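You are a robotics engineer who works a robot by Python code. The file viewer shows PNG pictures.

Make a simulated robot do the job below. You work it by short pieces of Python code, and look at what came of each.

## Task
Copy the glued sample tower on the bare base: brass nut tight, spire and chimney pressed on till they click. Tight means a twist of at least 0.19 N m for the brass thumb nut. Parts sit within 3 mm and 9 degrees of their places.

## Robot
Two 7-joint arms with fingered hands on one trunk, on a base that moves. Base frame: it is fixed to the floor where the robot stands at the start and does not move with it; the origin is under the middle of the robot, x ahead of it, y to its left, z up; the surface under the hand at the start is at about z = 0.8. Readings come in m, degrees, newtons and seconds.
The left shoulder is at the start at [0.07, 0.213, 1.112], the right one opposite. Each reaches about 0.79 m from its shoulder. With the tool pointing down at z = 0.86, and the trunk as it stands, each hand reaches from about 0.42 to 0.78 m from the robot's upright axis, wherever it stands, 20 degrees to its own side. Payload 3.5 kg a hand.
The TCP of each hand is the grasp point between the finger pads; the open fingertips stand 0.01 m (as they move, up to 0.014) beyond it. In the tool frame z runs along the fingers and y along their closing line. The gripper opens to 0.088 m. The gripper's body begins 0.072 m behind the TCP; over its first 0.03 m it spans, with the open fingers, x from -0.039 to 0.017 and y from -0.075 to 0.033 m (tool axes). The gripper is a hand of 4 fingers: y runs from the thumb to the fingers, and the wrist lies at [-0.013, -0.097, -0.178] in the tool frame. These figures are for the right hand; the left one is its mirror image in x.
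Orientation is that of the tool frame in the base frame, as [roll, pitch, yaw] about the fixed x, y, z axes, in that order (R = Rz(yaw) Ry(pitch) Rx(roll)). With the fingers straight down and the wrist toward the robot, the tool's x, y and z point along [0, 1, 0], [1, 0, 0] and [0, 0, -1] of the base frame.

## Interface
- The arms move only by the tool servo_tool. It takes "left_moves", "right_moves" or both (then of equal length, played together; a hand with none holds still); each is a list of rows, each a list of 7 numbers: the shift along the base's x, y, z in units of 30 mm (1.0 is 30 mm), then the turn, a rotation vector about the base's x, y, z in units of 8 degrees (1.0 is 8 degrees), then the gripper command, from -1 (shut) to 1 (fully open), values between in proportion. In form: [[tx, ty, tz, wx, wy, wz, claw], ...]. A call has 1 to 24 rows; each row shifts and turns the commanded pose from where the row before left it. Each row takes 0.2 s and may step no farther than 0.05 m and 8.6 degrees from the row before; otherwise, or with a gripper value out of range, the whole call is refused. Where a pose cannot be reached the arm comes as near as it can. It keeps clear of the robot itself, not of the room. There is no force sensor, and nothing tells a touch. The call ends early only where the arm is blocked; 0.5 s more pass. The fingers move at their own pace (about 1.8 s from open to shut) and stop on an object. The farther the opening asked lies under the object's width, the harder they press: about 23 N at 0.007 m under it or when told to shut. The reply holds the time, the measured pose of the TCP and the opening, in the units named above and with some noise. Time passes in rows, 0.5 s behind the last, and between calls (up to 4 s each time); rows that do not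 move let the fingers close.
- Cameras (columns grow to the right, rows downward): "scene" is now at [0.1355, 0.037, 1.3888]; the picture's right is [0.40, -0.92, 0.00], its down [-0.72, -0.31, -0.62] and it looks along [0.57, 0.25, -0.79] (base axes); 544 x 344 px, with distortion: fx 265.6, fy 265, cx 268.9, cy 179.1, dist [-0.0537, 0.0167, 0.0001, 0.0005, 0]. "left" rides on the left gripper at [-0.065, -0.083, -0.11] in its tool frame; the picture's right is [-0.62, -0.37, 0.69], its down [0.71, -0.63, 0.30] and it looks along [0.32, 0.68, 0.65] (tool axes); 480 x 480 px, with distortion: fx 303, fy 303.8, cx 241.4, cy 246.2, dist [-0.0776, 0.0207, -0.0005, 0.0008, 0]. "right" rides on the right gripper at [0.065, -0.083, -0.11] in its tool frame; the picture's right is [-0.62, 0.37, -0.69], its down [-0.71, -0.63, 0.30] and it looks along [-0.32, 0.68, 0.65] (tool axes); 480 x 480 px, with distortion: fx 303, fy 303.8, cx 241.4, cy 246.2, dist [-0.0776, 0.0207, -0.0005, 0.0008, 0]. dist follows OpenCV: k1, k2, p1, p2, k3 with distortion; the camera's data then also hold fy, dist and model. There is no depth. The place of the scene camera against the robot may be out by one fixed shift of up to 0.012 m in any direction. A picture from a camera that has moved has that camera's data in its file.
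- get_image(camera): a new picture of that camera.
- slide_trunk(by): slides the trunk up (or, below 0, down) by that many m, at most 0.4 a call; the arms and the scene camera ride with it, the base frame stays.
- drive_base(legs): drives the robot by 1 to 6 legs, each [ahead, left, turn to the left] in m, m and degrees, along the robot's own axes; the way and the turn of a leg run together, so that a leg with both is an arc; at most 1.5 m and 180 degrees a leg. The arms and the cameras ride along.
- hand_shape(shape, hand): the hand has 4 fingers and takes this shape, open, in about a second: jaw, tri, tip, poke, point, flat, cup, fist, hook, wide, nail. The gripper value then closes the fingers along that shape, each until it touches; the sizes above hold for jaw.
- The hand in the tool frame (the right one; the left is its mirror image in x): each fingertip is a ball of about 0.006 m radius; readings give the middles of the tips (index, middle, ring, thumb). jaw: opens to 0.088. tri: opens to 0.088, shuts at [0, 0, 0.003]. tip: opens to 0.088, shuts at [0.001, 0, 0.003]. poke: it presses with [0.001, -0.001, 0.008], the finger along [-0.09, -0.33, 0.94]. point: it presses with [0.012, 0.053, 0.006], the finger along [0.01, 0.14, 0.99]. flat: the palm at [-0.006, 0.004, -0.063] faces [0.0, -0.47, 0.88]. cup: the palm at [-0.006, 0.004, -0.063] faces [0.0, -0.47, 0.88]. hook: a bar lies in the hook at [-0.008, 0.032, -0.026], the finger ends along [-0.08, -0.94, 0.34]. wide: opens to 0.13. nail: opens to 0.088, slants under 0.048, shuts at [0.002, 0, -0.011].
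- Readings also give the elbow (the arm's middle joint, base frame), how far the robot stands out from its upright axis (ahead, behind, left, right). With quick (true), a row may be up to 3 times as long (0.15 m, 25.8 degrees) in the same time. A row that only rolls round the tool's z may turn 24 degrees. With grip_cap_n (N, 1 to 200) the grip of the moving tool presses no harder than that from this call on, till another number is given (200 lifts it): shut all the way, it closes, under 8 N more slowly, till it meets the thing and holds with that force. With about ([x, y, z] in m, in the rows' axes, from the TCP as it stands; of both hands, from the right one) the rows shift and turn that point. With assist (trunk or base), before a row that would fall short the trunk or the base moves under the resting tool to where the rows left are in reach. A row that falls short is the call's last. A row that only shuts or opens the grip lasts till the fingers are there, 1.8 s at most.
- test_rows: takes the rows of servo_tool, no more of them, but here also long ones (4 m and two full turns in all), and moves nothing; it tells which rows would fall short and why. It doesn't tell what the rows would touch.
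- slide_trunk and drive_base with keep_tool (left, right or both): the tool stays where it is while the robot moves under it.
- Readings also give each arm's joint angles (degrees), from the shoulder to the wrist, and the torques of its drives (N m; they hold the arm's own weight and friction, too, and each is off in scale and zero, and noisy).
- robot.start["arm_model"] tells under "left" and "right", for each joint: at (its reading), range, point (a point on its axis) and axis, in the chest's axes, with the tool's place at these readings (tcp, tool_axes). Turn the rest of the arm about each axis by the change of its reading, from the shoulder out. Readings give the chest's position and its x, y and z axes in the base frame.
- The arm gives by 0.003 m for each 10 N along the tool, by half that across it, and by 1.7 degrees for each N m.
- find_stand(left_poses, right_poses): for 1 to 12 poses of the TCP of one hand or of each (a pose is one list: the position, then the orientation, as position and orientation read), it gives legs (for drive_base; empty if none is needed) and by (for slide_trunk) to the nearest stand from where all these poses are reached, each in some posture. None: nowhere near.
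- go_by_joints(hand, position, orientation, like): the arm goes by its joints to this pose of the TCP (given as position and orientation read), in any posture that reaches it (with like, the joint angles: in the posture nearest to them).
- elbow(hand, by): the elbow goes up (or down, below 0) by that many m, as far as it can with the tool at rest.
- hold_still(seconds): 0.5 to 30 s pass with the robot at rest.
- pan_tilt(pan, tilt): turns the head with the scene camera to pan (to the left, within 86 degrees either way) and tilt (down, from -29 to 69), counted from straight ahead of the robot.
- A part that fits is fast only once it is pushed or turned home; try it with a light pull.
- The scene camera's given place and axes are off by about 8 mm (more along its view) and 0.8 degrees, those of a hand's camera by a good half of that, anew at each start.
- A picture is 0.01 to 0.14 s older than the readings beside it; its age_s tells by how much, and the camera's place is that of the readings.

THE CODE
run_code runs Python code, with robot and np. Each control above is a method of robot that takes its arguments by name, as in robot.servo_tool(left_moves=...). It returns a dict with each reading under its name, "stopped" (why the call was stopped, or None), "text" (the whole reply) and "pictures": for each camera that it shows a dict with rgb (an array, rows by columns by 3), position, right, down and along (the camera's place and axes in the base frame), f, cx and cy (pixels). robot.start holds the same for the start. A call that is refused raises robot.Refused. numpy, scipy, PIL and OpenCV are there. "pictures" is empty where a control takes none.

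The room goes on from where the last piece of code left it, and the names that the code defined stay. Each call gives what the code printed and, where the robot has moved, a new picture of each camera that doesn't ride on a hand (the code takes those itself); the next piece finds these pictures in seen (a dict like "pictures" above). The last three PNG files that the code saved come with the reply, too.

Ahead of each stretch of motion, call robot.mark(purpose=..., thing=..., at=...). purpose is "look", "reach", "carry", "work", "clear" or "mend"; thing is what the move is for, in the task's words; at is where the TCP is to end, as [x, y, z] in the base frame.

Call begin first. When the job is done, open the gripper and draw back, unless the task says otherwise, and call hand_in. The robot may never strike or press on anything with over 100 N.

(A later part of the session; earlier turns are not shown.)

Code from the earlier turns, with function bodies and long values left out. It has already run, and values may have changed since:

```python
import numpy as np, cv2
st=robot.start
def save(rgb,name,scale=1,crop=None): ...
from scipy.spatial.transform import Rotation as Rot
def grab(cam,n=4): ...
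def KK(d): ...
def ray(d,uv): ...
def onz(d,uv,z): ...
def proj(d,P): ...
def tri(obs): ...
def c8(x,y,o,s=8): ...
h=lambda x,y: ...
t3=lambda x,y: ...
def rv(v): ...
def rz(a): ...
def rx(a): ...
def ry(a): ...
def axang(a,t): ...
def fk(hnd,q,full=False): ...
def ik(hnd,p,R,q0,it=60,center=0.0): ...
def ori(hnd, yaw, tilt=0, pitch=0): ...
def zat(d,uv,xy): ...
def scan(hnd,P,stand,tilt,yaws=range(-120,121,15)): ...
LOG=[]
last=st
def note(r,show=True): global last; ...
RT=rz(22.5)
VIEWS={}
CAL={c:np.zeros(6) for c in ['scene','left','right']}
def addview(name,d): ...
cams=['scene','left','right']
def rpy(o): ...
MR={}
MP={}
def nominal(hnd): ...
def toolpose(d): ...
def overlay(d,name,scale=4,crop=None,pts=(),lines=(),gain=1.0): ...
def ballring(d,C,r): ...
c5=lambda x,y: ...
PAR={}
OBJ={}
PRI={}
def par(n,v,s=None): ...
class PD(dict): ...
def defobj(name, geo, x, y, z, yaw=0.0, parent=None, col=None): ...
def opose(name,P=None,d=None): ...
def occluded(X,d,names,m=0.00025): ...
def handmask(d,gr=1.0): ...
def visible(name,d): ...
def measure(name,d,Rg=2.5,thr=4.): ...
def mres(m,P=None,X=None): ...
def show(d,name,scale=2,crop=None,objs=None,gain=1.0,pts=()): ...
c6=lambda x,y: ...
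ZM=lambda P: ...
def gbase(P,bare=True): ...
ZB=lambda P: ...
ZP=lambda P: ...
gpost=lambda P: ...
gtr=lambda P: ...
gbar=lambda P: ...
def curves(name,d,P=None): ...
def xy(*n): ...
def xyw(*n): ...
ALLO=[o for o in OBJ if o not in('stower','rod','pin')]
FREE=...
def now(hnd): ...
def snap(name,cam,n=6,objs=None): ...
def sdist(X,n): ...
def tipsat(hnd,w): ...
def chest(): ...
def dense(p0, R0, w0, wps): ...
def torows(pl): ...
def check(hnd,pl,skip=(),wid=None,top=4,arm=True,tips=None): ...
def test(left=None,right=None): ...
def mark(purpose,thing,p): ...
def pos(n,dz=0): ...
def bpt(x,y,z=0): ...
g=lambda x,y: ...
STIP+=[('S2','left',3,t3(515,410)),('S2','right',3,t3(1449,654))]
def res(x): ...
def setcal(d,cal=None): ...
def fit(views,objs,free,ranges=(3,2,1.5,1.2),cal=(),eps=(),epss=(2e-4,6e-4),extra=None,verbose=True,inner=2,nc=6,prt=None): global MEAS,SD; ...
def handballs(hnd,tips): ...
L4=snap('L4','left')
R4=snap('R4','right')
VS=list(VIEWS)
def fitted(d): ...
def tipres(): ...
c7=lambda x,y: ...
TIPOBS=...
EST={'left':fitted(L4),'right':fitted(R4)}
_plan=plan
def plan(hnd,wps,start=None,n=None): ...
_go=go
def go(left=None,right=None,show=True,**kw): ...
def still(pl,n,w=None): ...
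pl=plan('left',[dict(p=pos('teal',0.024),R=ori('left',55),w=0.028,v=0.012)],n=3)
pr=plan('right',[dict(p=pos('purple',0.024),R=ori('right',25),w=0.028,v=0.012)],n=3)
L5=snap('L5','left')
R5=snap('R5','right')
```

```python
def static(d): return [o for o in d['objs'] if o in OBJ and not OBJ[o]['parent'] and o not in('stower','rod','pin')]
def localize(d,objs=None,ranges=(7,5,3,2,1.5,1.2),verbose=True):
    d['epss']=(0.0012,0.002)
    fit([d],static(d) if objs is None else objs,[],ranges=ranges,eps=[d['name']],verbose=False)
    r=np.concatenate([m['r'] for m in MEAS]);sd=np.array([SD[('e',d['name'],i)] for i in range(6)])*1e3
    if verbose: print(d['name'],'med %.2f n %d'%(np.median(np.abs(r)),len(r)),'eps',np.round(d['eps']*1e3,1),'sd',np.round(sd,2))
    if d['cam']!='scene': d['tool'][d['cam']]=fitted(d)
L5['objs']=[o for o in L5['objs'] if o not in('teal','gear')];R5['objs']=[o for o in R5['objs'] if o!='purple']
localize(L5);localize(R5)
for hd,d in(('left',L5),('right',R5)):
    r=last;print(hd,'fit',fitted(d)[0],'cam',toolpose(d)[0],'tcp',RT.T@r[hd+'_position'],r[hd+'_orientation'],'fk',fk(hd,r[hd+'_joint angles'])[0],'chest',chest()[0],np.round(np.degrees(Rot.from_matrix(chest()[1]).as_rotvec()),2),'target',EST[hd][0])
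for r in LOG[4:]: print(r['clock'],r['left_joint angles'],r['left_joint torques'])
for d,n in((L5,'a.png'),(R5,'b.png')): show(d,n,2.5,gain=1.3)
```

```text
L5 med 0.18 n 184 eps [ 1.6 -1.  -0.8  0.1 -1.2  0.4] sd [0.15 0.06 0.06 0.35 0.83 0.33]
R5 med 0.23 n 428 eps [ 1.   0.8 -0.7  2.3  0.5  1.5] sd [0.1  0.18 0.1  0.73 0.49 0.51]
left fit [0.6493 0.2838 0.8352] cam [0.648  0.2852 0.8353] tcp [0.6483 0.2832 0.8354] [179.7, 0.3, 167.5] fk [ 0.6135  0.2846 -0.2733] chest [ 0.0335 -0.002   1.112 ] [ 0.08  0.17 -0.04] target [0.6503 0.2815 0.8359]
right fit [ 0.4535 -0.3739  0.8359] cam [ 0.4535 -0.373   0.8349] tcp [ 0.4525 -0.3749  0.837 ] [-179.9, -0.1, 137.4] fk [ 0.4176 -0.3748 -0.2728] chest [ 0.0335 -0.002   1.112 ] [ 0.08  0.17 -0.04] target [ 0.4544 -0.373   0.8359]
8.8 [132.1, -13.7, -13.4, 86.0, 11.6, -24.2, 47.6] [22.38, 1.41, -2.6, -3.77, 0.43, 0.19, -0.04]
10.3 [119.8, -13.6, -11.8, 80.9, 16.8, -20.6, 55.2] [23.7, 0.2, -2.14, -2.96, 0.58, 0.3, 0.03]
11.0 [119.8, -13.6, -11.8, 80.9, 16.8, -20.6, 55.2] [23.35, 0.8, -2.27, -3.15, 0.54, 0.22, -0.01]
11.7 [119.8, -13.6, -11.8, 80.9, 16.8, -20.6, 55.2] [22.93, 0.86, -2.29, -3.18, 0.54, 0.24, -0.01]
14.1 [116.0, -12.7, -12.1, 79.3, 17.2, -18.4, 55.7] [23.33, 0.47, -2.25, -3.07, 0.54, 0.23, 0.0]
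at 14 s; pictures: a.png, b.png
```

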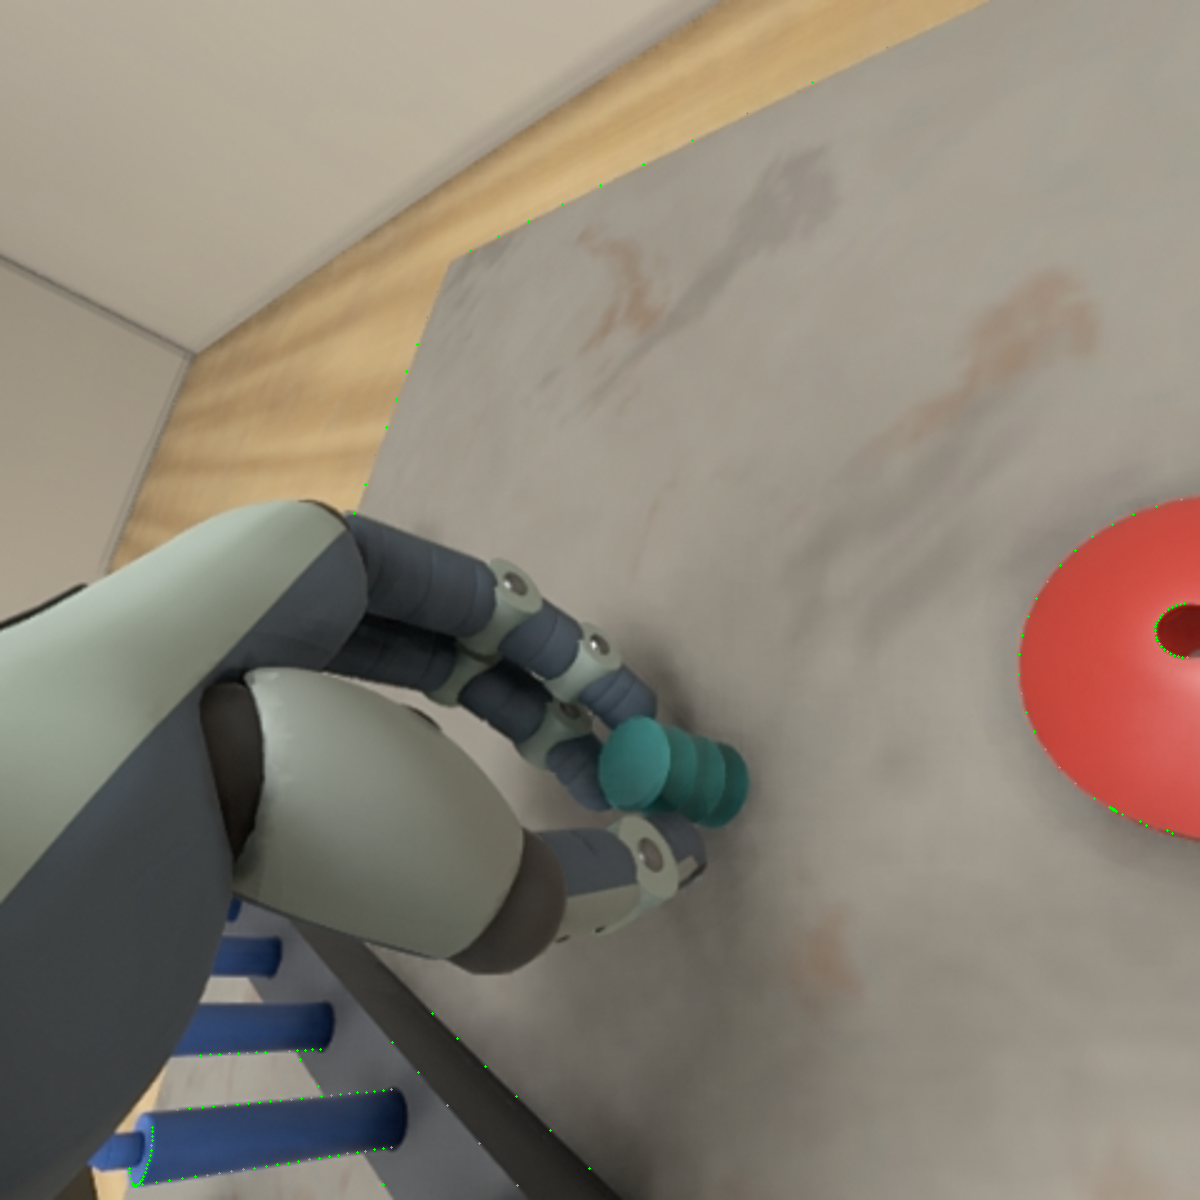

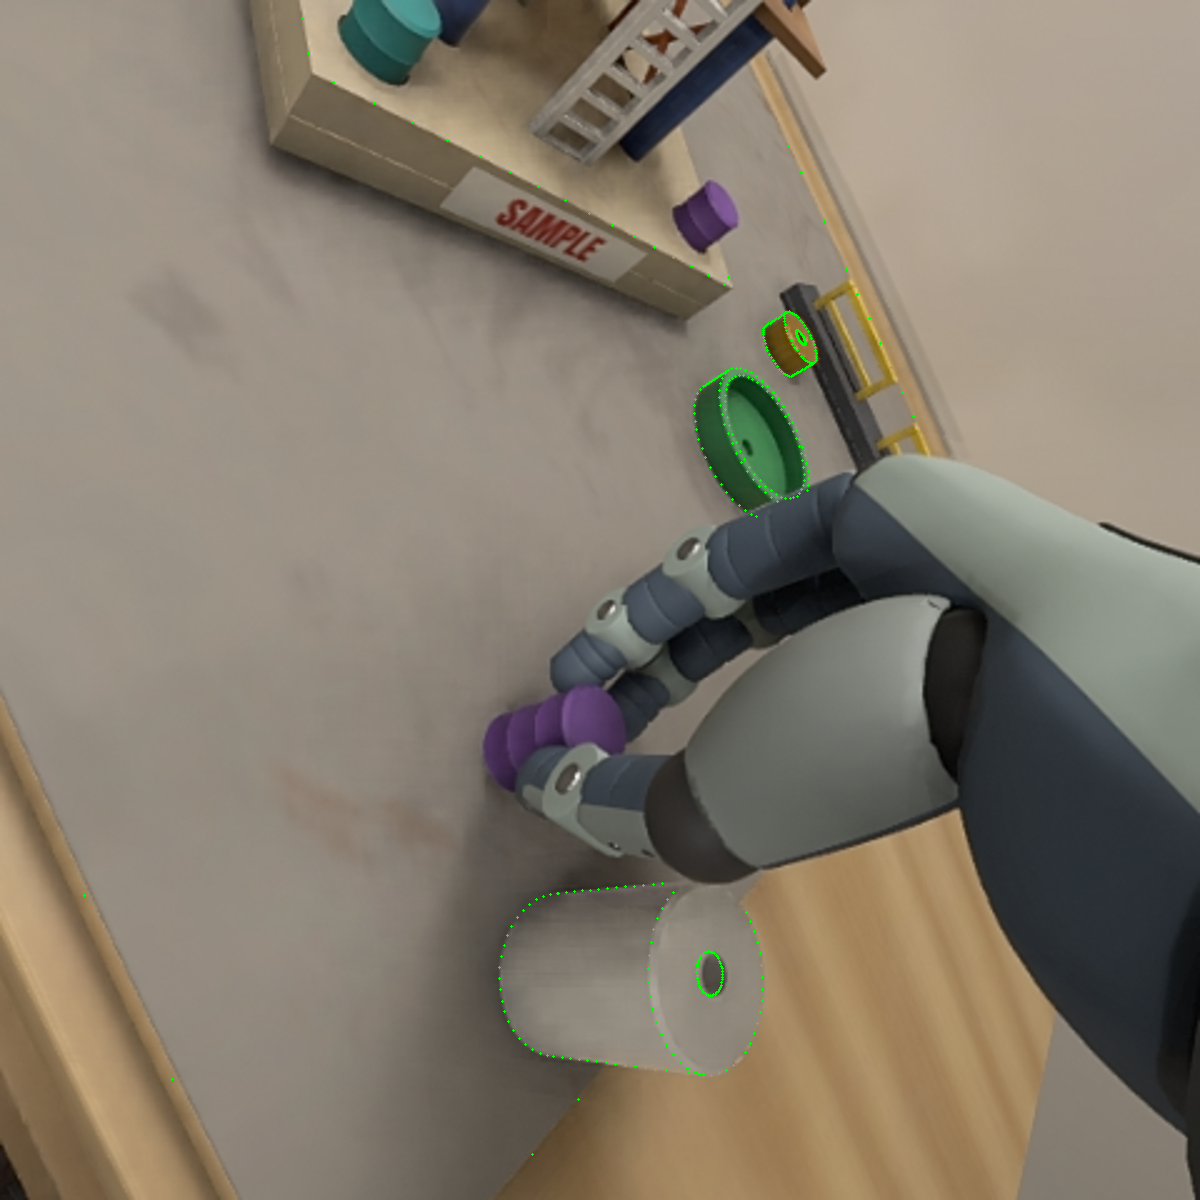

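```python
def thumbmask(d):
    M=np.zeros(d['rgb'].shape[:2],np.uint8);p,R=fitted(d)
    for poly in d.get('hpolys',[]): cv2.fillPoly(M,[np.array(poly,np.int32)],1)
    def cap(a,ra,b,rb):
        pts=np.vstack([ballring(d,p+R@np.array(a),ra),ballring(d,p+R@np.array(b),rb)])
        cv2.fillConvexPoly(M,cv2.convexHull(np.clip(pts,-500,1000).astype(np.int32)),1)
    tp=d['tips'];base=np.array([0.0,-0.024,-0.066]);mid=base*0.3+tp[3]*0.7+[0,-0.008,0]
    cap(base,0.017,mid,0.0095);cap(mid,0.009,tp[3],0.0068)
    return M
_handmask=handmask
def handmask(d,gr=1.0):
    if d['cam']=='scene': return _handmask(d)
    a=(d['p0'],d['R0']);p,R=fitted(d);d['p0']=p+R@MP[d['cam']];d['R0']=R@MR[d['cam']];M=_handmask(d,gr);d['p0'],d['R0']=a
    return M
def ballocc(X,d):
    # hidden by a hand that does not carry this camera
    occ=np.zeros(len(X),bool)
    for hd in('left','right'):
        if hd==d['cam'] or 'alltips' not in d: continue
        p,R=d['tool'][hd];B=handballs(hd,d['alltips'][hd]);C=B[:,:3]@R.T+p;D=d['p']-X;L=np.linalg.norm(D,axis=1);D=D/L[:,None]
        V=C[None]-X[:,None];t=(V*D[:,None]).sum(2);dist=np.linalg.norm(V-t[...,None]*D[:,None],axis=2)
        occ|=((dist<B[:,3]+0.001)&(t>0.002)&(t<L[:,None])).any(1)
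    return occ
def visible(name,d):
    X,Tn=curves(name,d);Xc=(X-d['p'])@d['R'];ok=(Xc[:,2]>0.03)&(np.hypot(Xc[:,0],Xc[:,1])<1.5*Xc[:,2])
    uv=proj(d,X);tg=proj(d,X+Tn*0.01)-uv;L=np.linalg.norm(tg,axis=1);ok&=L>1e-7
    H,Wd=d['rgb'].shape[:2];ok&=(uv[:,0]>4)&(uv[:,0]<Wd-5)&(uv[:,1]>4)&(uv[:,1]<H-5)
    idx=np.where(ok)[0]
    if len(idx):
        if OBJ[name]['parent']==d['cam'] or name in d.get('inhand',()):
            if 'maskh' not in d: d['maskh']=thumbmask(d)
            M=d['maskh']
        else:
            if 'mask' not in d: d['mask']=handmask(d)
            M=d['mask']
        idx=idx[M[np.round(uv[idx,1]).astype(int),np.round(uv[idx,0]).astype(int)]==0]
    if len(idx): idx=idx[~occluded(X[idx],d,[o for o in d['objs'] if o in OBJ])]
    if len(idx): idx=idx[~ballocc(X[idx],d)]
    return idx,uv[idx],tg[idx]/L[idx,None],L[idx]*100
CNT={}
def clone(name,t,R,parent=None):
    # a new instance of a part, so that older pictures keep the older place
    b=OBJ[name].get('kind',name);CNT[b]=CNT.get(b,0)+1;n='%s_%d'%(b,CNT[b])
    o=defobj(n,OBJ[name]['geo'],0,0,0.,0,parent);o['R0']=R.copy();o['p0']=t.copy();o['kind']=b;return n
LIVE=list(OBJ)
def attach(name,hd,tool):
    t,R=opose(name);p,Rt=tool;n=clone(name,Rt.T@(t-p),Rt.T@R,hd);LIVE[LIVE.index(name)]=n;HELD[hd]=n;return n
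def wpose(n,tool=None):
    hd=OBJ[n]['parent'];return opose(n,None,{'tool':{hd:EST[hd] if tool is None else tool}})
def detach(hd,t=None,R=None):
    name=HELD.pop(hd);a,b=wpose(name);n=clone(name,a if t is None else t,b if R is None else R);LIVE[LIVE.index(name)]=n;return n
HELD={}
_snap=snap
def snap(name,cam,n=6): return _snap(name,cam,n,list(LIVE))
def p5(n): return [n+k for k in('.x','.y','.z','.rx','.ry')]
def p6(n): return p5(n)+[n+'.yaw']
def check(hnd,pl,skip=(),wid=None,top=4,arm=True,tips=None,other=None):
    X=[];Rr=[];I=[];q=np.array(last[hnd+'_joint angles']);cp,cR=chest();mg=99;er=0;Hp=None
    if hnd in HELD:
        n=HELD[hnd];Hp=curves(n,{'p':np.array([1.,0.3,0.5]),'tool':{hnd:(np.zeros(3),np.eye(3))}})[0][::4]
    for i,(a,b) in enumerate(zip(pl[:-1],pl[1:])):
        B=handballs(hnd,(np.array(last[hnd+'_fingertips']) if hnd in HELD and b[2]==0 else tipsat(hnd,b[2] if wid is None else wid)) if tips is None else tips)
        for u in(0.34,0.67,1):
            R=rv(u*Rot.from_matrix(b[1]@a[1].T).as_rotvec())@a[1];p=a[0]+u*(b[0]-a[0]);X.append(p+B[:,:3]@R.T);Rr.append(B[:,3]);I+=[(i,j) for j in range(len(B))]
            if Hp is not None and i>0: X.append(p+Hp@R.T);Rr.append(np.zeros(len(Hp)));I+=[(i,'part')]*len(Hp)
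        if arm:
            q,e,m=ik(hnd,cR.T@(b[0]-cp),cR.T@b[1],q,14,0.1);mg=min(mg,m);er=max(er,e);J=fk(hnd,q,True)[2]@cR.T+cp
            F=np.array([J[5],(J[4]+J[5])/2,J[4],(2*J[4]+J[3])/3,(J[4]+2*J[3])/3,J[3]]);X.append(F);Rr.append(np.full(6,0.052));I+=[(i,100+j) for j in range(6)]
    X=np.vstack(X);Rr=np.concatenate(Rr);res={}
    for n in LIVE:
        if n in skip or OBJ[n].get('kind') in skip or OBJ[n]['parent']: continue
        dd=(X[:,2]-PAR['zm'] if n=='mat' else sdist(X,n))-Rr;j=dd.argmin();res[n]=(round(dd[j]*1e3,1),)+I[j]
    oh='left' if hnd=='right' else 'right';op=[EST[oh]] if other is None else other;Bo=handballs(oh,last[oh+'_fingertips']);st_=np.array([i[0] for i in I]);best=(999,0,0)
    for i in range(len(pl)-1):
        o=op[min(i+1,len(op)-1)];C=Bo[:,:3]@o[1].T+o[0];k=np.where(st_==i)[0];dd=(np.linalg.norm(X[k,None]-C[None],axis=2)-Bo[:,3]).min(1)-Rr[k];j=dd.argmin()
        if dd[j]*1e3<best[0]: best=(round(dd[j]*1e3,1),)+I[k[j]]
    res['OTHER']=best
    print(hnd,'rows',len(pl)-1,'margin %.0f err %.4f'%(mg,er),[(k,float(v[0]),v[1],v[2]) for k,v in sorted(res.items(),key=lambda kv:kv[1][0])[:top]])
    return q
defobj('spire',lambda P:[('rev',0,0,[(0.009,0),(0.009,0.012)]),('ball',(0,0,0.012),0.009),('srev',0,0,[(0.003,0.018),(0.0015,0.034)])],0.4137,0.1787,ZM);LIVE.append('spire')
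for hd,nm,d in(('left','teal',L5),('right','purple',R5)):
    EST[hd]=fitted(d);n=attach(nm,hd,EST[hd]);d['objs'].append(n);PRI[n+'.z']=(0,0.0003)
    fit([d],[n],p5(n),ranges=(3,2,1.5,1.2));print(opose(n)[0])
def toolfor(n,t,R=None,Rtool=None):
    # tool pose that puts the held part's origin at t; with Rtool the tool is tilted so that the part stands upright
    a,b=opose(n)
    if Rtool is not None:
        z=(Rtool@b)[:,2];ax=np.cross(z,[0,0,1.]);s=np.linalg.norm(ax);Rt=(rv(ax/s*np.arcsin(s)) if s>1e-9 else np.eye(3))@Rtool
    else: Rt=R@b.T
    return np.array(t)-Rt@a,Rt
hL=bpt(-0.0625,0.0625,0.008);hR=bpt(-0.0625,-0.0625,0.008)
a,Ra=toolfor(HELD['left'],hL,Rtool=ori('left',-45));b,Rb=toolfor(HELD['right'],hR,Rtool=ori('right',50))
pl=plan('left',[dict(p=EST['left'][0]+[0.0,-0.005,0.075],v=0.025,r=0.03),dict(p=[0.60,0.17,0.93],R=ori('left',25),r=0.04),dict(p=a+[0.01,0.01,0.04],R=Ra,r=0.02),dict(p=a,v=0.02)])
pr=plan('right',[dict(p=EST['right'][0]+[0,0,0.06],v=0.025),dict(p=[0.425,-0.22,0.90],R=ori('right',45),r=0.04),dict(p=b+[-0.005,-0.01,0.035],R=Rb,r=0.02),dict(p=b,v=0.02)],n=len(pl)-1)
check('left',pl,other=pr,top=6);check('right',pr,other=pl,top=6);test(pl,pr)
show(L5,'a.png',5,(180,230,340,390),gain=1.3);show(R5,'b.png',5,(150,220,310,380),gain=1.3)
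```

```text
med|r| L5:0.11/86
teal_1.x=1.78(0.07)  teal_1.y=-1.54(0.19)  teal_1.z=0.22(0.24)  teal_1.rx=0.23(0.22)  teal_1.ry=0.06(0.21)
[-0.0045 -0.0016  0.0231]
med|r| R5:0.16/66
purple_1.x=-0.56(0.24)  purple_1.y=-0.87(0.09)  purple_1.z=0.10(0.27)  purple_1.rx=-0.35(0.29)  purple_1.ry=1.22(0.35)
[-0.0002  0.0003  0.0239]
left rows 19 margin 11 err 0.0000 [('base', 8.0, 18, 'part'), ('mat', 18.7, 0, 21), ('rod', 20.6, 8, 67), ('chim', 30.5, 0, 53), ('cone', 56.7, 1, 'part'), ('spool', 57.8, 10, 'part')]
right rows 19 margin 8 err 0.0000 [('base', 8.0, 18, 'part'), ('white', 12.9, 0, 6), ('mat', 15.7, 1, 'part'), ('stower', 26.4, 10, 36), ('sbase', 45.1, 8, 'part'), ('rod', 53.3, 18, 26)]
left every row is in reach
left fingertips at the last pose, as now bent (base frame): [[0.376, 0.25, 0.864], [0.376, 0.267, 0.864], [0.371, 0.283, 0.913], [0.353, 0.267, 0.865]]
right every row is in reach
right fingertips at the last pose, as now bent (base frame): [[0.409, 0.153, 0.866], [0.422, 0.149, 0.866], [0.43, 0.128, 0.918], [0.408, 0.128, 0.866]]
at 14 s; pictures: scene, a.png, b.png
```

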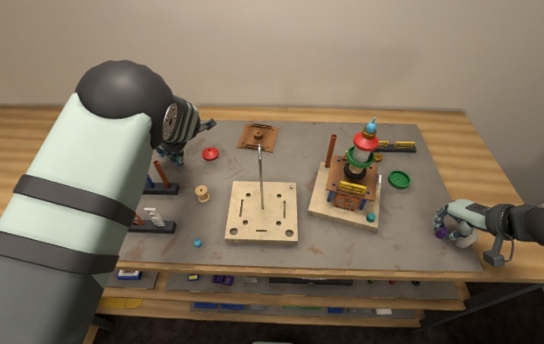

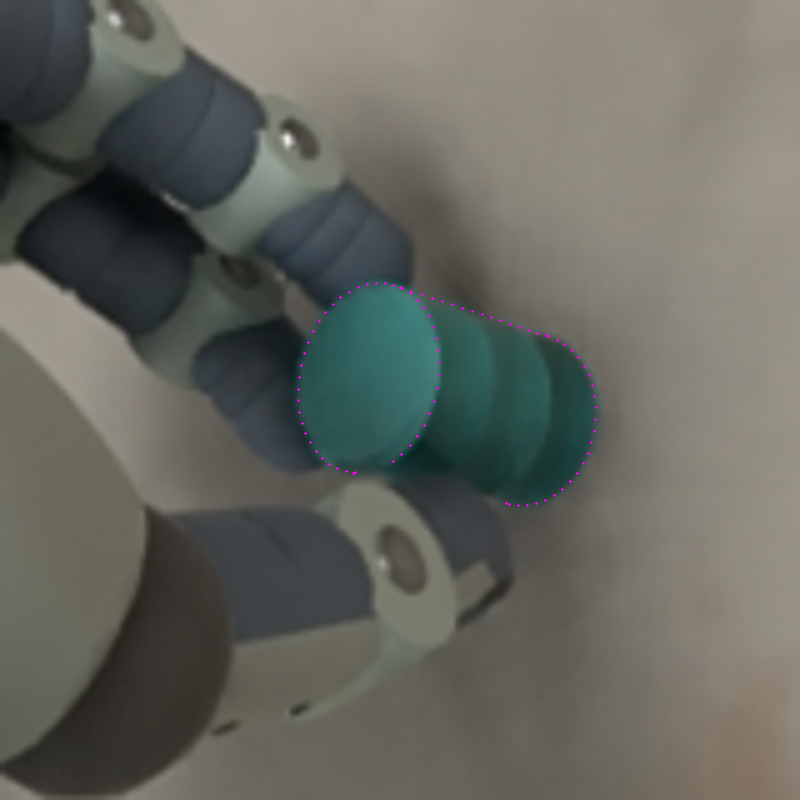

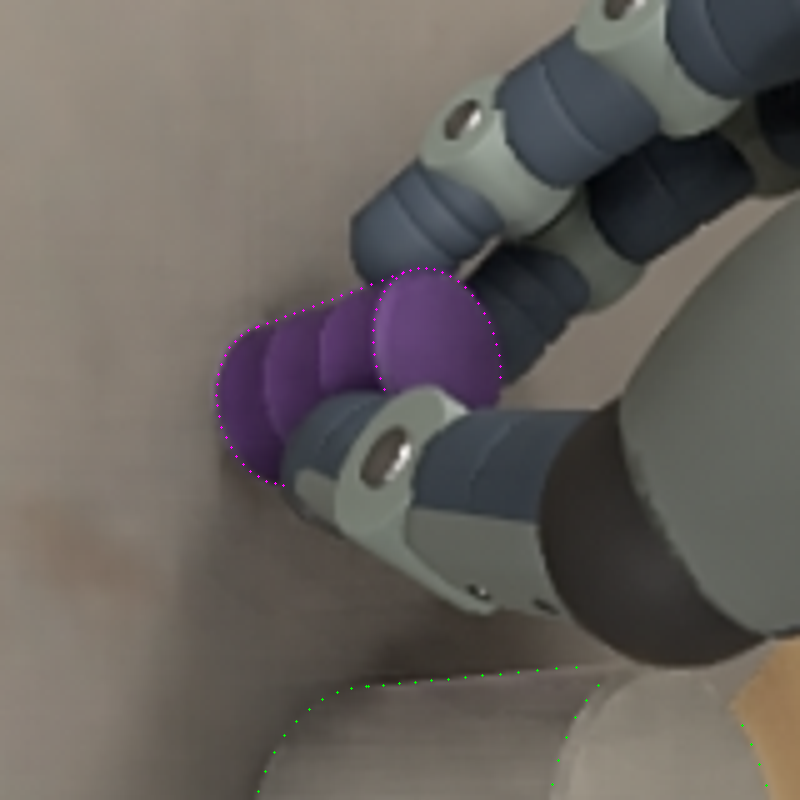

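```python
pl=plan('left',[dict(p=EST['left'][0]+[0.0,-0.005,0.075],v=0.025,r=0.03),dict(p=[0.615,0.19,0.93],R=ori('left',20),r=0.04),dict(p=[0.51,0.155,0.915],R=ori('left',-25),r=0.04),dict(p=a+[0.003,0.005,0.035],R=Ra,r=0.02),dict(p=a,v=0.02)])
pr=plan('right',[dict(p=EST['right'][0]+[0,0,0.06],v=0.025),dict(p=[0.418,-0.22,0.90],R=ori('right',50),r=0.04),dict(p=b+[-0.003,-0.005,0.035],R=Rb,r=0.02),dict(p=b,v=0.02)],n=len(pl)-1)
check('left',pl,other=pr,top=6);check('right',pr,other=pl,top=6)
mark('carry','teal and purple barrels',a)
go(still(pl,1),still(pr,1))
L6=snap('L6','left');R6=snap('R6','right');S6=snap('S6','scene')
for d,n in((L6,'a.png'),(R6,'b.png')): show(d,n,2.5,gain=1.2)
```

```text
left rows 18 margin 11 err 0.0000 [('base', 8.0, 17, 'part'), ('mat', 18.8, 0, 21), ('chim', 30.5, 0, 53), ('rod', 48.0, 8, 67), ('spool', 50.7, 11, 'part'), ('cone', 57.0, 1, 'part')]
right rows 18 margin 8 err 0.0000 [('base', 8.0, 17, 'part'), ('white', 13.0, 0, 6), ('mat', 16.8, 1, 'part'), ('stower', 31.7, 9, 36), ('sbase', 47.8, 8, 'part'), ('rod', 53.3, 17, 26)]
t 18.9 left at [0.4404 0.0989 0.8664] err mm [ 0.62 -2.14 -0.15] deg [0.05 0.36 0.1 ] w 0.0074 q [141.5, 1.0, 1.6, 132.8, -24.7, 17.3, -46.4]
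t 18.9 right at [ 0.4353 -0.0278  0.8664] err mm [-0.38 -1.29 -0.92] deg [0.11 0.05 0.02] w 0.0112 q [117.9, 30.0, 53.0, 129.9, 29.5, 20.8, -50.8]
at 19 s; pictures: scene, a.png, b.png
```

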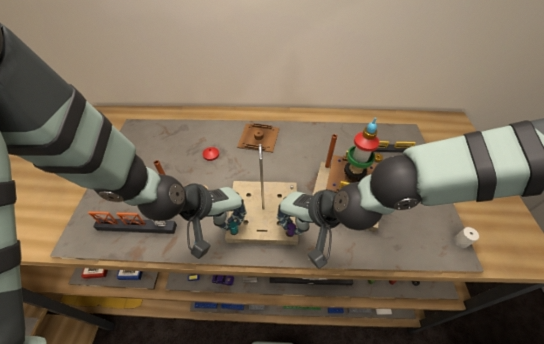

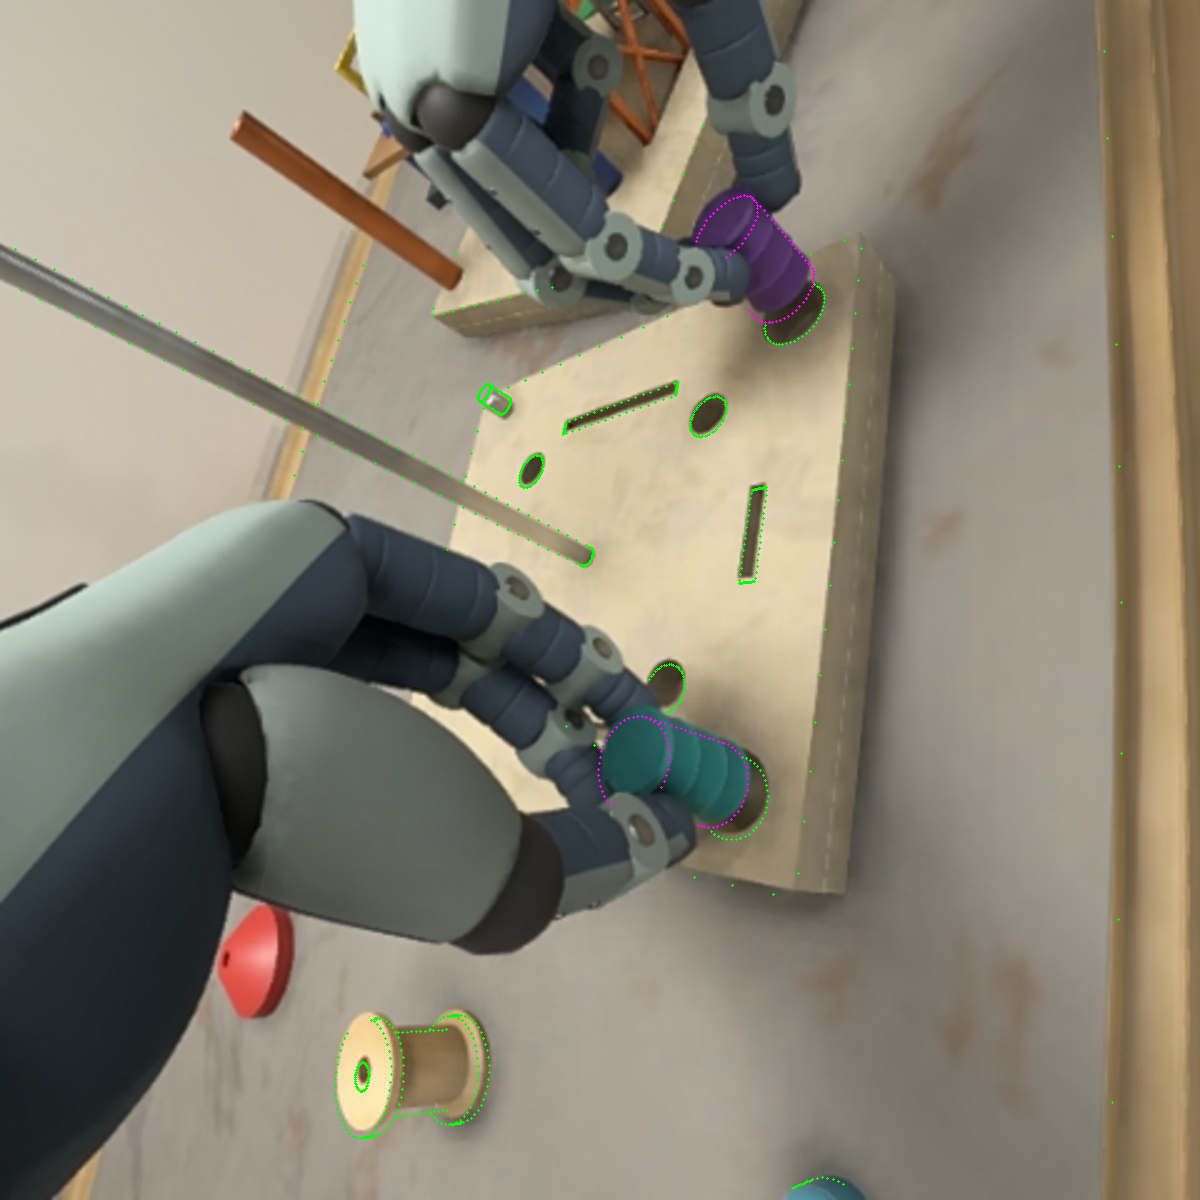

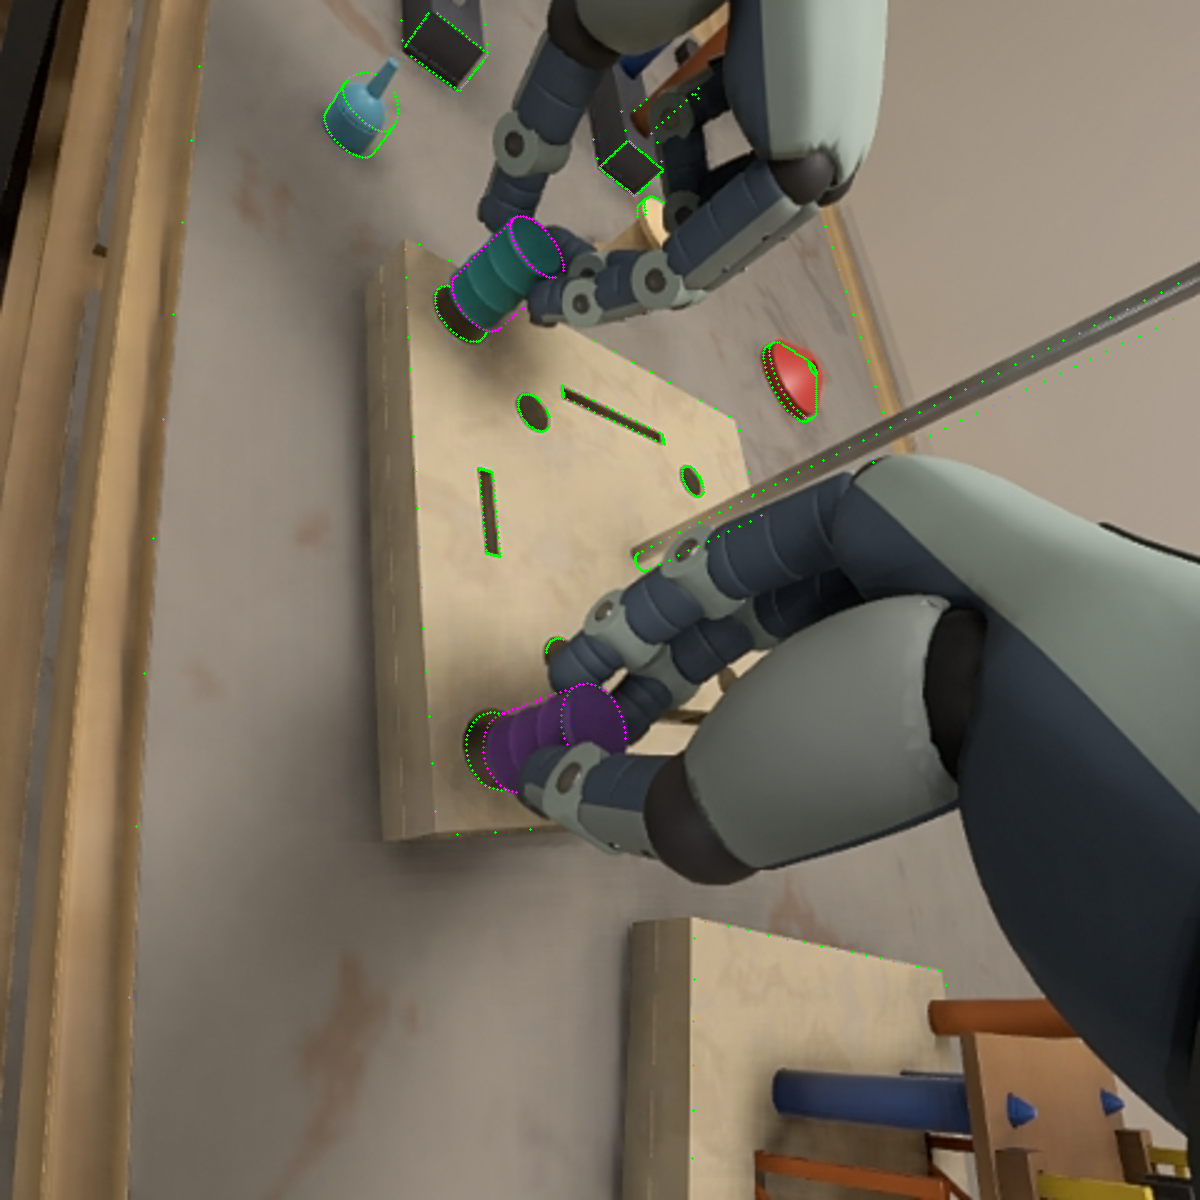

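```python
for k,v in dict(sr=0.0072,sh=0.011,sL=0.031).items(): par(k,v)
OBJ['spire']['geo']=lambda P:[('rev',0,0,[(P['sr'],0),(P['sr'],P['sh'])],(1,)),('ball',(0,0,P['sh']),P['sr']),('rev',0,0,[(0.0022,P['sh']+0.008),(0.0014,P['sL'])],(0,))]
PAR['spire.x']-=0.0005;PAR['spire.y']-=0.0005
PAR['rod.x'],PAR['rod.y']=PAR['base.x'],PAR['base.y']
def link(*ds):
    for d in ds:
        for e in ds:
            if e['cam']!='scene': d['tool'][e['cam']]=fitted(e)
        d.pop('mask',None);d.pop('maskh',None)
for d in(L6,R6): localize(d,[o for o in static(d) if o!='spire'],ranges=(4,3,2,1.5))
link(L6,R6,S6)
for v in('S0','S1','S2'): VIEWS[v]['objs'].append('spire')
VS=[v for v in VIEWS if v not in('S6',)]
GO=ALLO+['spire','rod','pin'];GF=FREE+xy('spire','rod','pin')+['sr','sh','sL','rodr','pinr','pinh','spc','spf','cnb','hr']
fit(VS,GO,GF,ranges=(3,2,1.5,1.2,1.2),cal=cams,extra=tipres,eps=VS)
link(L6,R6,S6)
for hd in('left','right'):
    n=HELD[hd];PRI.pop(n+'.z');fit([L6,R6],[n],p5(n),ranges=(4,3,2,1.5,1.2,1.2));EST[hd]=fitted(VIEWS[hd[0].upper()+'6'])
    t,R=wpose(n);print(hd,'hand',EST[hd][0],'in hand',opose(n)[0],'rel hole',(t-bpt(-PAR['bo'],PAR['bo']*(1 if hd=='left' else -1)))*1e3,'tilt',np.degrees(R[:2,2]))
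show(L6,'a.png',4,(170,60,380,370),gain=1.2);show(R6,'b.png',4,(120,60,330,370),gain=1.2)
```

```text
L6 med 0.15 n 636 eps [ 0.3  1.3 -1.5 -0.  -1.3  0.2] sd [0.11 0.11 0.06 0.42 0.48 0.23]
R6 med 0.17 n 662 eps [ 0.4  0.  -1.1 -1.3  1.1 -1.2] sd [0.1  0.11 0.1  0.39 0.44 0.3 ]
med|r| S0:0.20/3704 L0:0.14/1666 R0:0.19/617 S1:0.19/3684 L1:0.12/1634 R1:0.14/618 L2:0.15/437 R2:0.17/559 S2:0.19/3457 L4:0.14/354 R4:0.18/530 L5:0.13/184 R5:0.19/432 L6:0.09/855 R6:0.11/940
zm=811.87(0.52)  mx=239.40(0.28)  my=478.73(0.54)  bh=23.83(0.09)  bs=79.92(0.09)  ph=37.93(0.05)  phr=6.05(0.03)  bo=61.86(0.08)  bhr=9.33(0.03)  so=50.92(0.08)  sl=24.30(0.12)  sw=2.21(0.03)  lo=57.90(0.08)  ll=12.27(0.09)  rh=19.37(0.08)  r1l=104.83(0.15)  r2l=94.86(0.14)  rw=12.90(0.04)  pr=5.81(0.02)  pL=72.10(0.12)  cr=6.28(0.03)  cri=3.68(0.09)  cL=111.98(0.21)  tw=23.70(0.10)  tt=1.93(0.03)  tL=65.25(0.76)  lw=11.94(0.09)  lL=88.38(0.33)  br=8.88(0.02)  bL=25.12(0.09)  spr=14.93(0.03)  sph=33.71(0.10)  gr=24.44(0.13)  gh=8.79(0.31)  cnr=23.82(0.04)  cnh=19.79(0.14)  ds=53.78(0.10)  hubr=13.69(0.08)  hubh=19.64(0.18)  wr=16.00(0.03)  wh=40.18(0.10)  dir=27.83(0.06)  dih=11.71(0.07)  nr=12.88(0.07)  nh=11.59(0.11)  mat.x=607.68(0.47)  mat.y=37.69(0.40)  mat.yaw=0.39(0.07)  base.x=498.31(0.43)  base.y=36.87(0.37)  base.yaw=0.38(0.07)  sbase.x=554.66(0.55)  sbase.y=-167.73(0.42)  sbase.yaw=-14.93(0.08)  rack1.x=555.94(0.51)  rack1.y=366.87(0.55)  rack1.yaw=0.43(0.08)  rack2.x=446.96(0.49)  rack2.y=336.20(0.53)  rack2.yaw=0.29(0.10)  tr1.x=445.35(0.60)  tr1.y=397.91(0.61)  tr1.yaw=0.47(0.24)  tr2.x=445.82(0.56)  tr2.y=332.21(0.53)  tr2.yaw=0.54(0.23)  lad.x=446.63(0.45)  lad.y=270.21(0.49)  lad.yaw=0.42(0.24)  deck.x=764.99(0.56)  deck.y=66.57(0.46)  deck.yaw=-8.85(0.11)  p1.x=555.16(0.65)  p1.y=450.81(0.65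)  p2.x=555.63(0.55)  p2.y=409.03(0.59)  p3.x=555.90(0.51)  p3.y=367.08(0.54)  p4.x=556.22(0.49)  p4.y=325.02(0.51)  chim.x=556.66(0.47)  chim.y=283.01(0.48)  teal.x=649.97(0.50)  teal.y=281.40(0.50)  purple.x=454.43(0.70)  purple.y=-372.78(0.57)  spool.x=539.08(0.43)  spool.y=190.70(0.42)  gear.x=675.44(0.67)  gear.y=449.69(0.67)  cone.x=689.63(0.50)  cone.y=200.42(0.46)  white.x=440.60(0.75)  white.y=-418.92(0.62)  dish.x=612.75(0.68)  dish.y=-318.54(0.52)  nut.x=689.69(0.70)  nut.y=-276.55(0.52)  spire.x=412.08(0.43)  spire.y=178.12(0.45)  rod.x=498.34(0.43)  rod.y=36.87(0.37)  pin.x=563.46(0.53)  pin.y=-33.51(0.43)  sr=7.78(0.07)  sh=9.61(0.28)  sL=31.44(0.29)  rodr=2.80(0.02)  pinr=2.84(0.11)  pinh=8.72(0.32)  spc=10.90(0.06)  spf=2.78(0.08)  cnb=7.58(0.11)  hr=3.42(0.03)
scene [  0.91  15.43  10.1    5.24 -13.35  -2.72] [0.98 0.91 0.98 1.26 1.35 1.38]
left [ 2.87 -2.69  3.93 -2.01 -4.09  2.08] [0.27 0.28 0.55 1.08 0.86 1.06]
right [-2.96  4.64 -1.42 -0.52  4.98 -3.25] [0.29 0.32 0.64 1.18 0.92 1.06]
S0 [ 0.37  0.17  0.19  0.16 -0.37  0.05]
L0 [ 0.13  1.82 -0.52 -1.26  0.29  1.83]
R0 [ 0.37  0.13  1.71  0.51 -0.16 -0.55]
S1 [-0.16  0.16  0.04 -0.01 -0.04 -0.11]
L1 [-0.47 -0.13  0.91 -0.94  2.3  -1.48]
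R1 [ 0.41  0.66 -0.47 -1.1   0.49 -0.01]
L2 [ 1.64  0.38  0.3   0.13 -0.84  0.18]
R2 [ 0.45 -1.1   0.09  0.91 -0.75 -0.68]
S2 [ 0.13  0.06  0.1   0.04 -0.08 -0.01]
L4 [-0.55  0.2   0.23  0.11 -0.62 -0.03]
R4 [ 0.69  0.01 -0.66 -0.43  1.55  0.74]
L5 [ 1.16 -0.71 -0.44  0.06 -0.51 -0.43]
R5 [ 0.93  0.47 -0.66  1.94  0.31  1.59]
L6 [-0.03  1.29 -1.23  0.15 -0.43 -0.16]
R6 [ 0.57 -0.16 -1.05 -1.85  1.02 -1.22]
med|r| L6:0.25/81 R6:0.19/91
teal_1.x=2.66(0.06)  teal_1.y=-1.61(0.08)  teal_1.z=0.26(0.08)  teal_1.rx=0.33(0.21)  teal_1.ry=2.72(0.23)
left hand [0.4397 0.1004 0.8668] in hand [-0.0052 -0.0012  0.0231] rel hole [-1.047  -0.8553  8.1216] tilt [-0.2264 -2.6435]
med|r| L6:0.21/74 R6:0.25/64
purple_1.x=-0.45(0.08)  purple_1.y=-1.77(0.09)  purple_1.z=0.60(0.08)  purple_1.rx=-2.21(0.31)  purple_1.ry=0.76(0.29)
right hand [ 0.435  -0.0284  0.8676] in hand [-0.0011 -0.      0.0234] rel hole [-0.6126 -3.3154  8.4964] tilt [-1.2151  1.4915]
at 19 s; pictures: a.png, b.png
```

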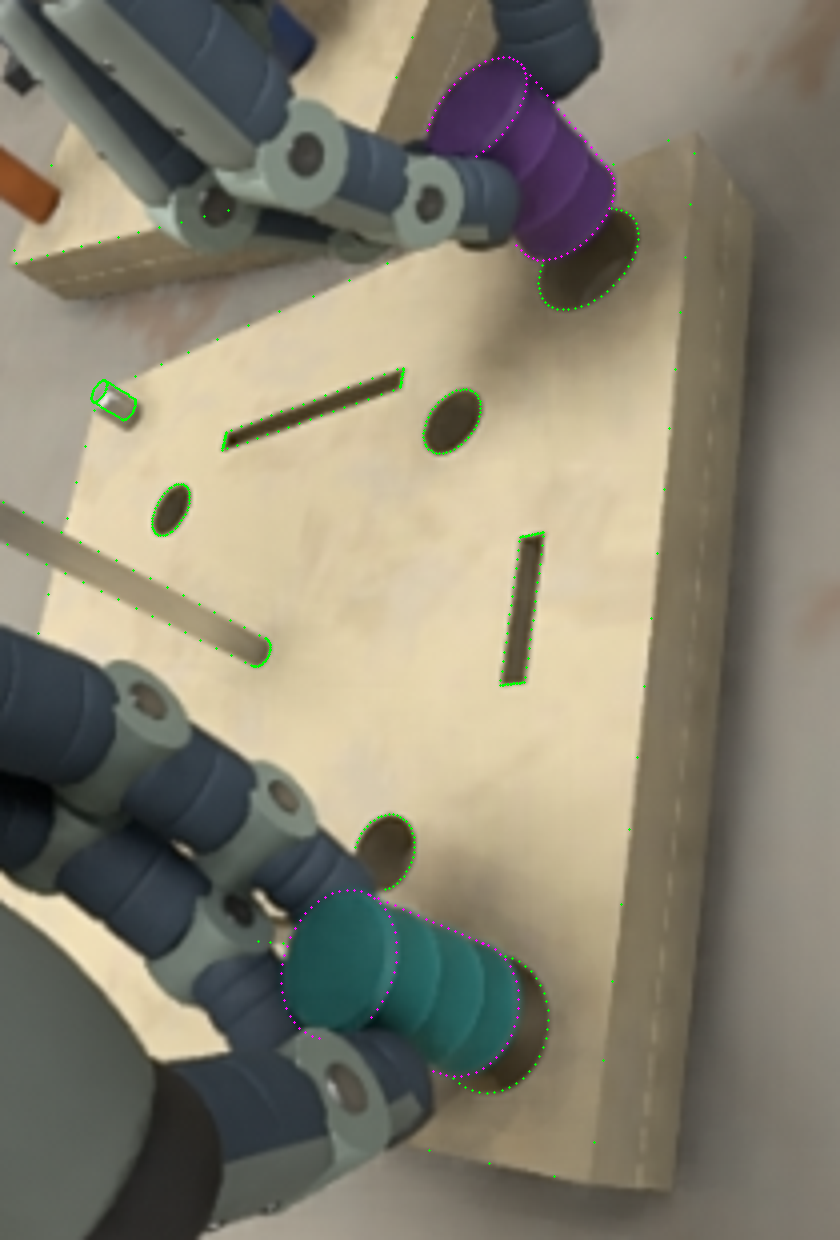

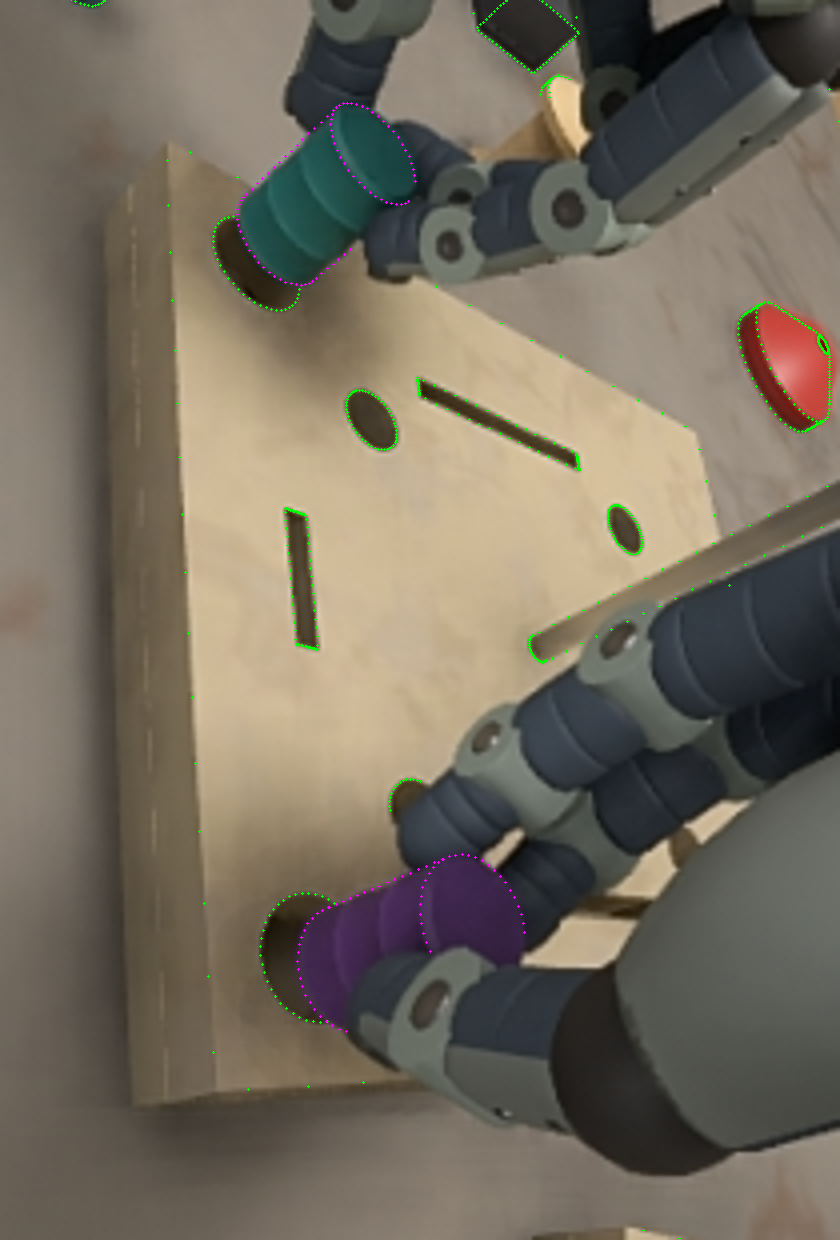

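```python
K=[6]
def look(cams_=('left','right'),objs=None,ranges=(5,3,2,1.5,1.2),verbose=True):
    K[0]+=1;ds=[snap(c[0].upper()+str(K[0]),c,n=5) for c in cams_]
    for d in ds:
        if d['cam']!='scene':
            # start from the best guess of the hand's pose, half way to the reading
            d['epss']=(0.0012,0.002)
    for d in ds:
        localize(d,objs if objs is None else [o for o in objs if o in d['objs']],ranges,verbose)
        if d['cam']!='scene':
            e=fitted(d);
            if verbose: print('   ',d['cam'],'fit-plan mm',np.round((e[0]-EST[d['cam']][0])*1e3,2),'deg',np.round(np.degrees(Rot.from_matrix(e[1]@EST[d['cam']][1].T).as_rotvec()),2))
            EST[d['cam']]=e
    for d in ds:
        for hd in EST: d['tool'][hd]=EST[hd]
        d.pop('mask',None);d.pop('maskh',None)
    return ds
def static(d): return [o for o in d['objs'] if o in OBJ and not OBJ[o]['parent'] and o not in('stower',)]
def rel(n,t):
    a,R=wpose(n) if OBJ[n]['parent'] else opose(n);print(n,'rel mm',np.round((a-t)*1e3,2),'tilt',np.round(np.degrees(R[:2,2]),2),'yaw %.2f'%np.degrees(np.arctan2(R[1,0],R[0,0])));return a-t
for k,v in dict(bo=0.062,ph=0.038,so=0.051,lo=0.058).items(): PAR[k]=v*PAR['bs']/0.08
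HOLE={'left':bpt(-PAR['bo'],PAR['bo']),'right':bpt(-PAR['bo'],-PAR['bo'])}
pls={}
for hd in HOLE:
    a,Ra=toolfor(HELD[hd],HOLE[hd]+[0,0,0.002],Rtool=EST[hd][1]);pls[hd]=still(plan(hd,[dict(p=a,R=Ra,v=0.004)],n=2),1)
go(pls['left'],pls['right'])
dl,dr=look()
for hd in HOLE: fit([dl,dr],[HELD[hd]],p5(HELD[hd]),ranges=(3,2,1.5,1.2));rel(HELD[hd],HOLE[hd])
show(dl,'a.png',4,(170,60,380,370),gain=1.2);show(dr,'b.png',4,(120,60,330,370),gain=1.2)
```

```text
t 20.7 left at [0.4411 0.1016 0.8602] err mm [ 0.37 -0.84 -0.3 ] deg [ 0.16 -0.15  0.08] w 0.0077 q [139.0, 4.1, 0.4, 132.1, -27.1, 17.6, -49.9]
t 20.7 right at [ 0.4365 -0.0248  0.8616] err mm [0.43 0.98 0.43] deg [-0.14 -0.27  0.02] w 0.0106 q [116.4, 30.5, 52.8, 128.7, 27.7, 20.3, -52.3]
L7 med 0.11 n 811 eps [-0.2  0.8 -0.3  1.7  0.4 -0.4] sd [0.08 0.07 0.06 0.29 0.4  0.18]
    left fit-plan mm [ 0.33 -0.25 -0.22] deg [ 0.07 -0.14  0.02]
R7 med 0.11 n 906 eps [ 0.6  0.6 -0.4 -0.5  0.1 -0.6] sd [0.07 0.07 0.08 0.31 0.29 0.22]
    right fit-plan mm [0.69 0.1  0.9 ] deg [-0.19 -0.28  0.02]
med|r| L7:0.20/83 R7:0.21/87
teal_1.x=2.50(0.07)  teal_1.y=-2.39(0.08)  teal_1.z=0.33(0.07)  teal_1.rx=-0.54(0.20)  teal_1.ry=2.43(0.23)
teal_1 rel mm [-0.36  0.08  1.83] tilt [0.76 0.06] yaw -99.98
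med|r| L7:0.29/73 R7:0.22/65
purple_1.x=-0.50(0.09)  purple_1.y=-1.81(0.09)  purple_1.z=0.64(0.08)  purple_1.rx=-0.82(0.31)  purple_1.ry=0.94(0.33)
purple_1 rel mm [ 0.78 -0.04  2.94] tilt [ 0.46 -1.  ] yaw 25.01
at 21 s; pictures: scene, a.png, b.png
```

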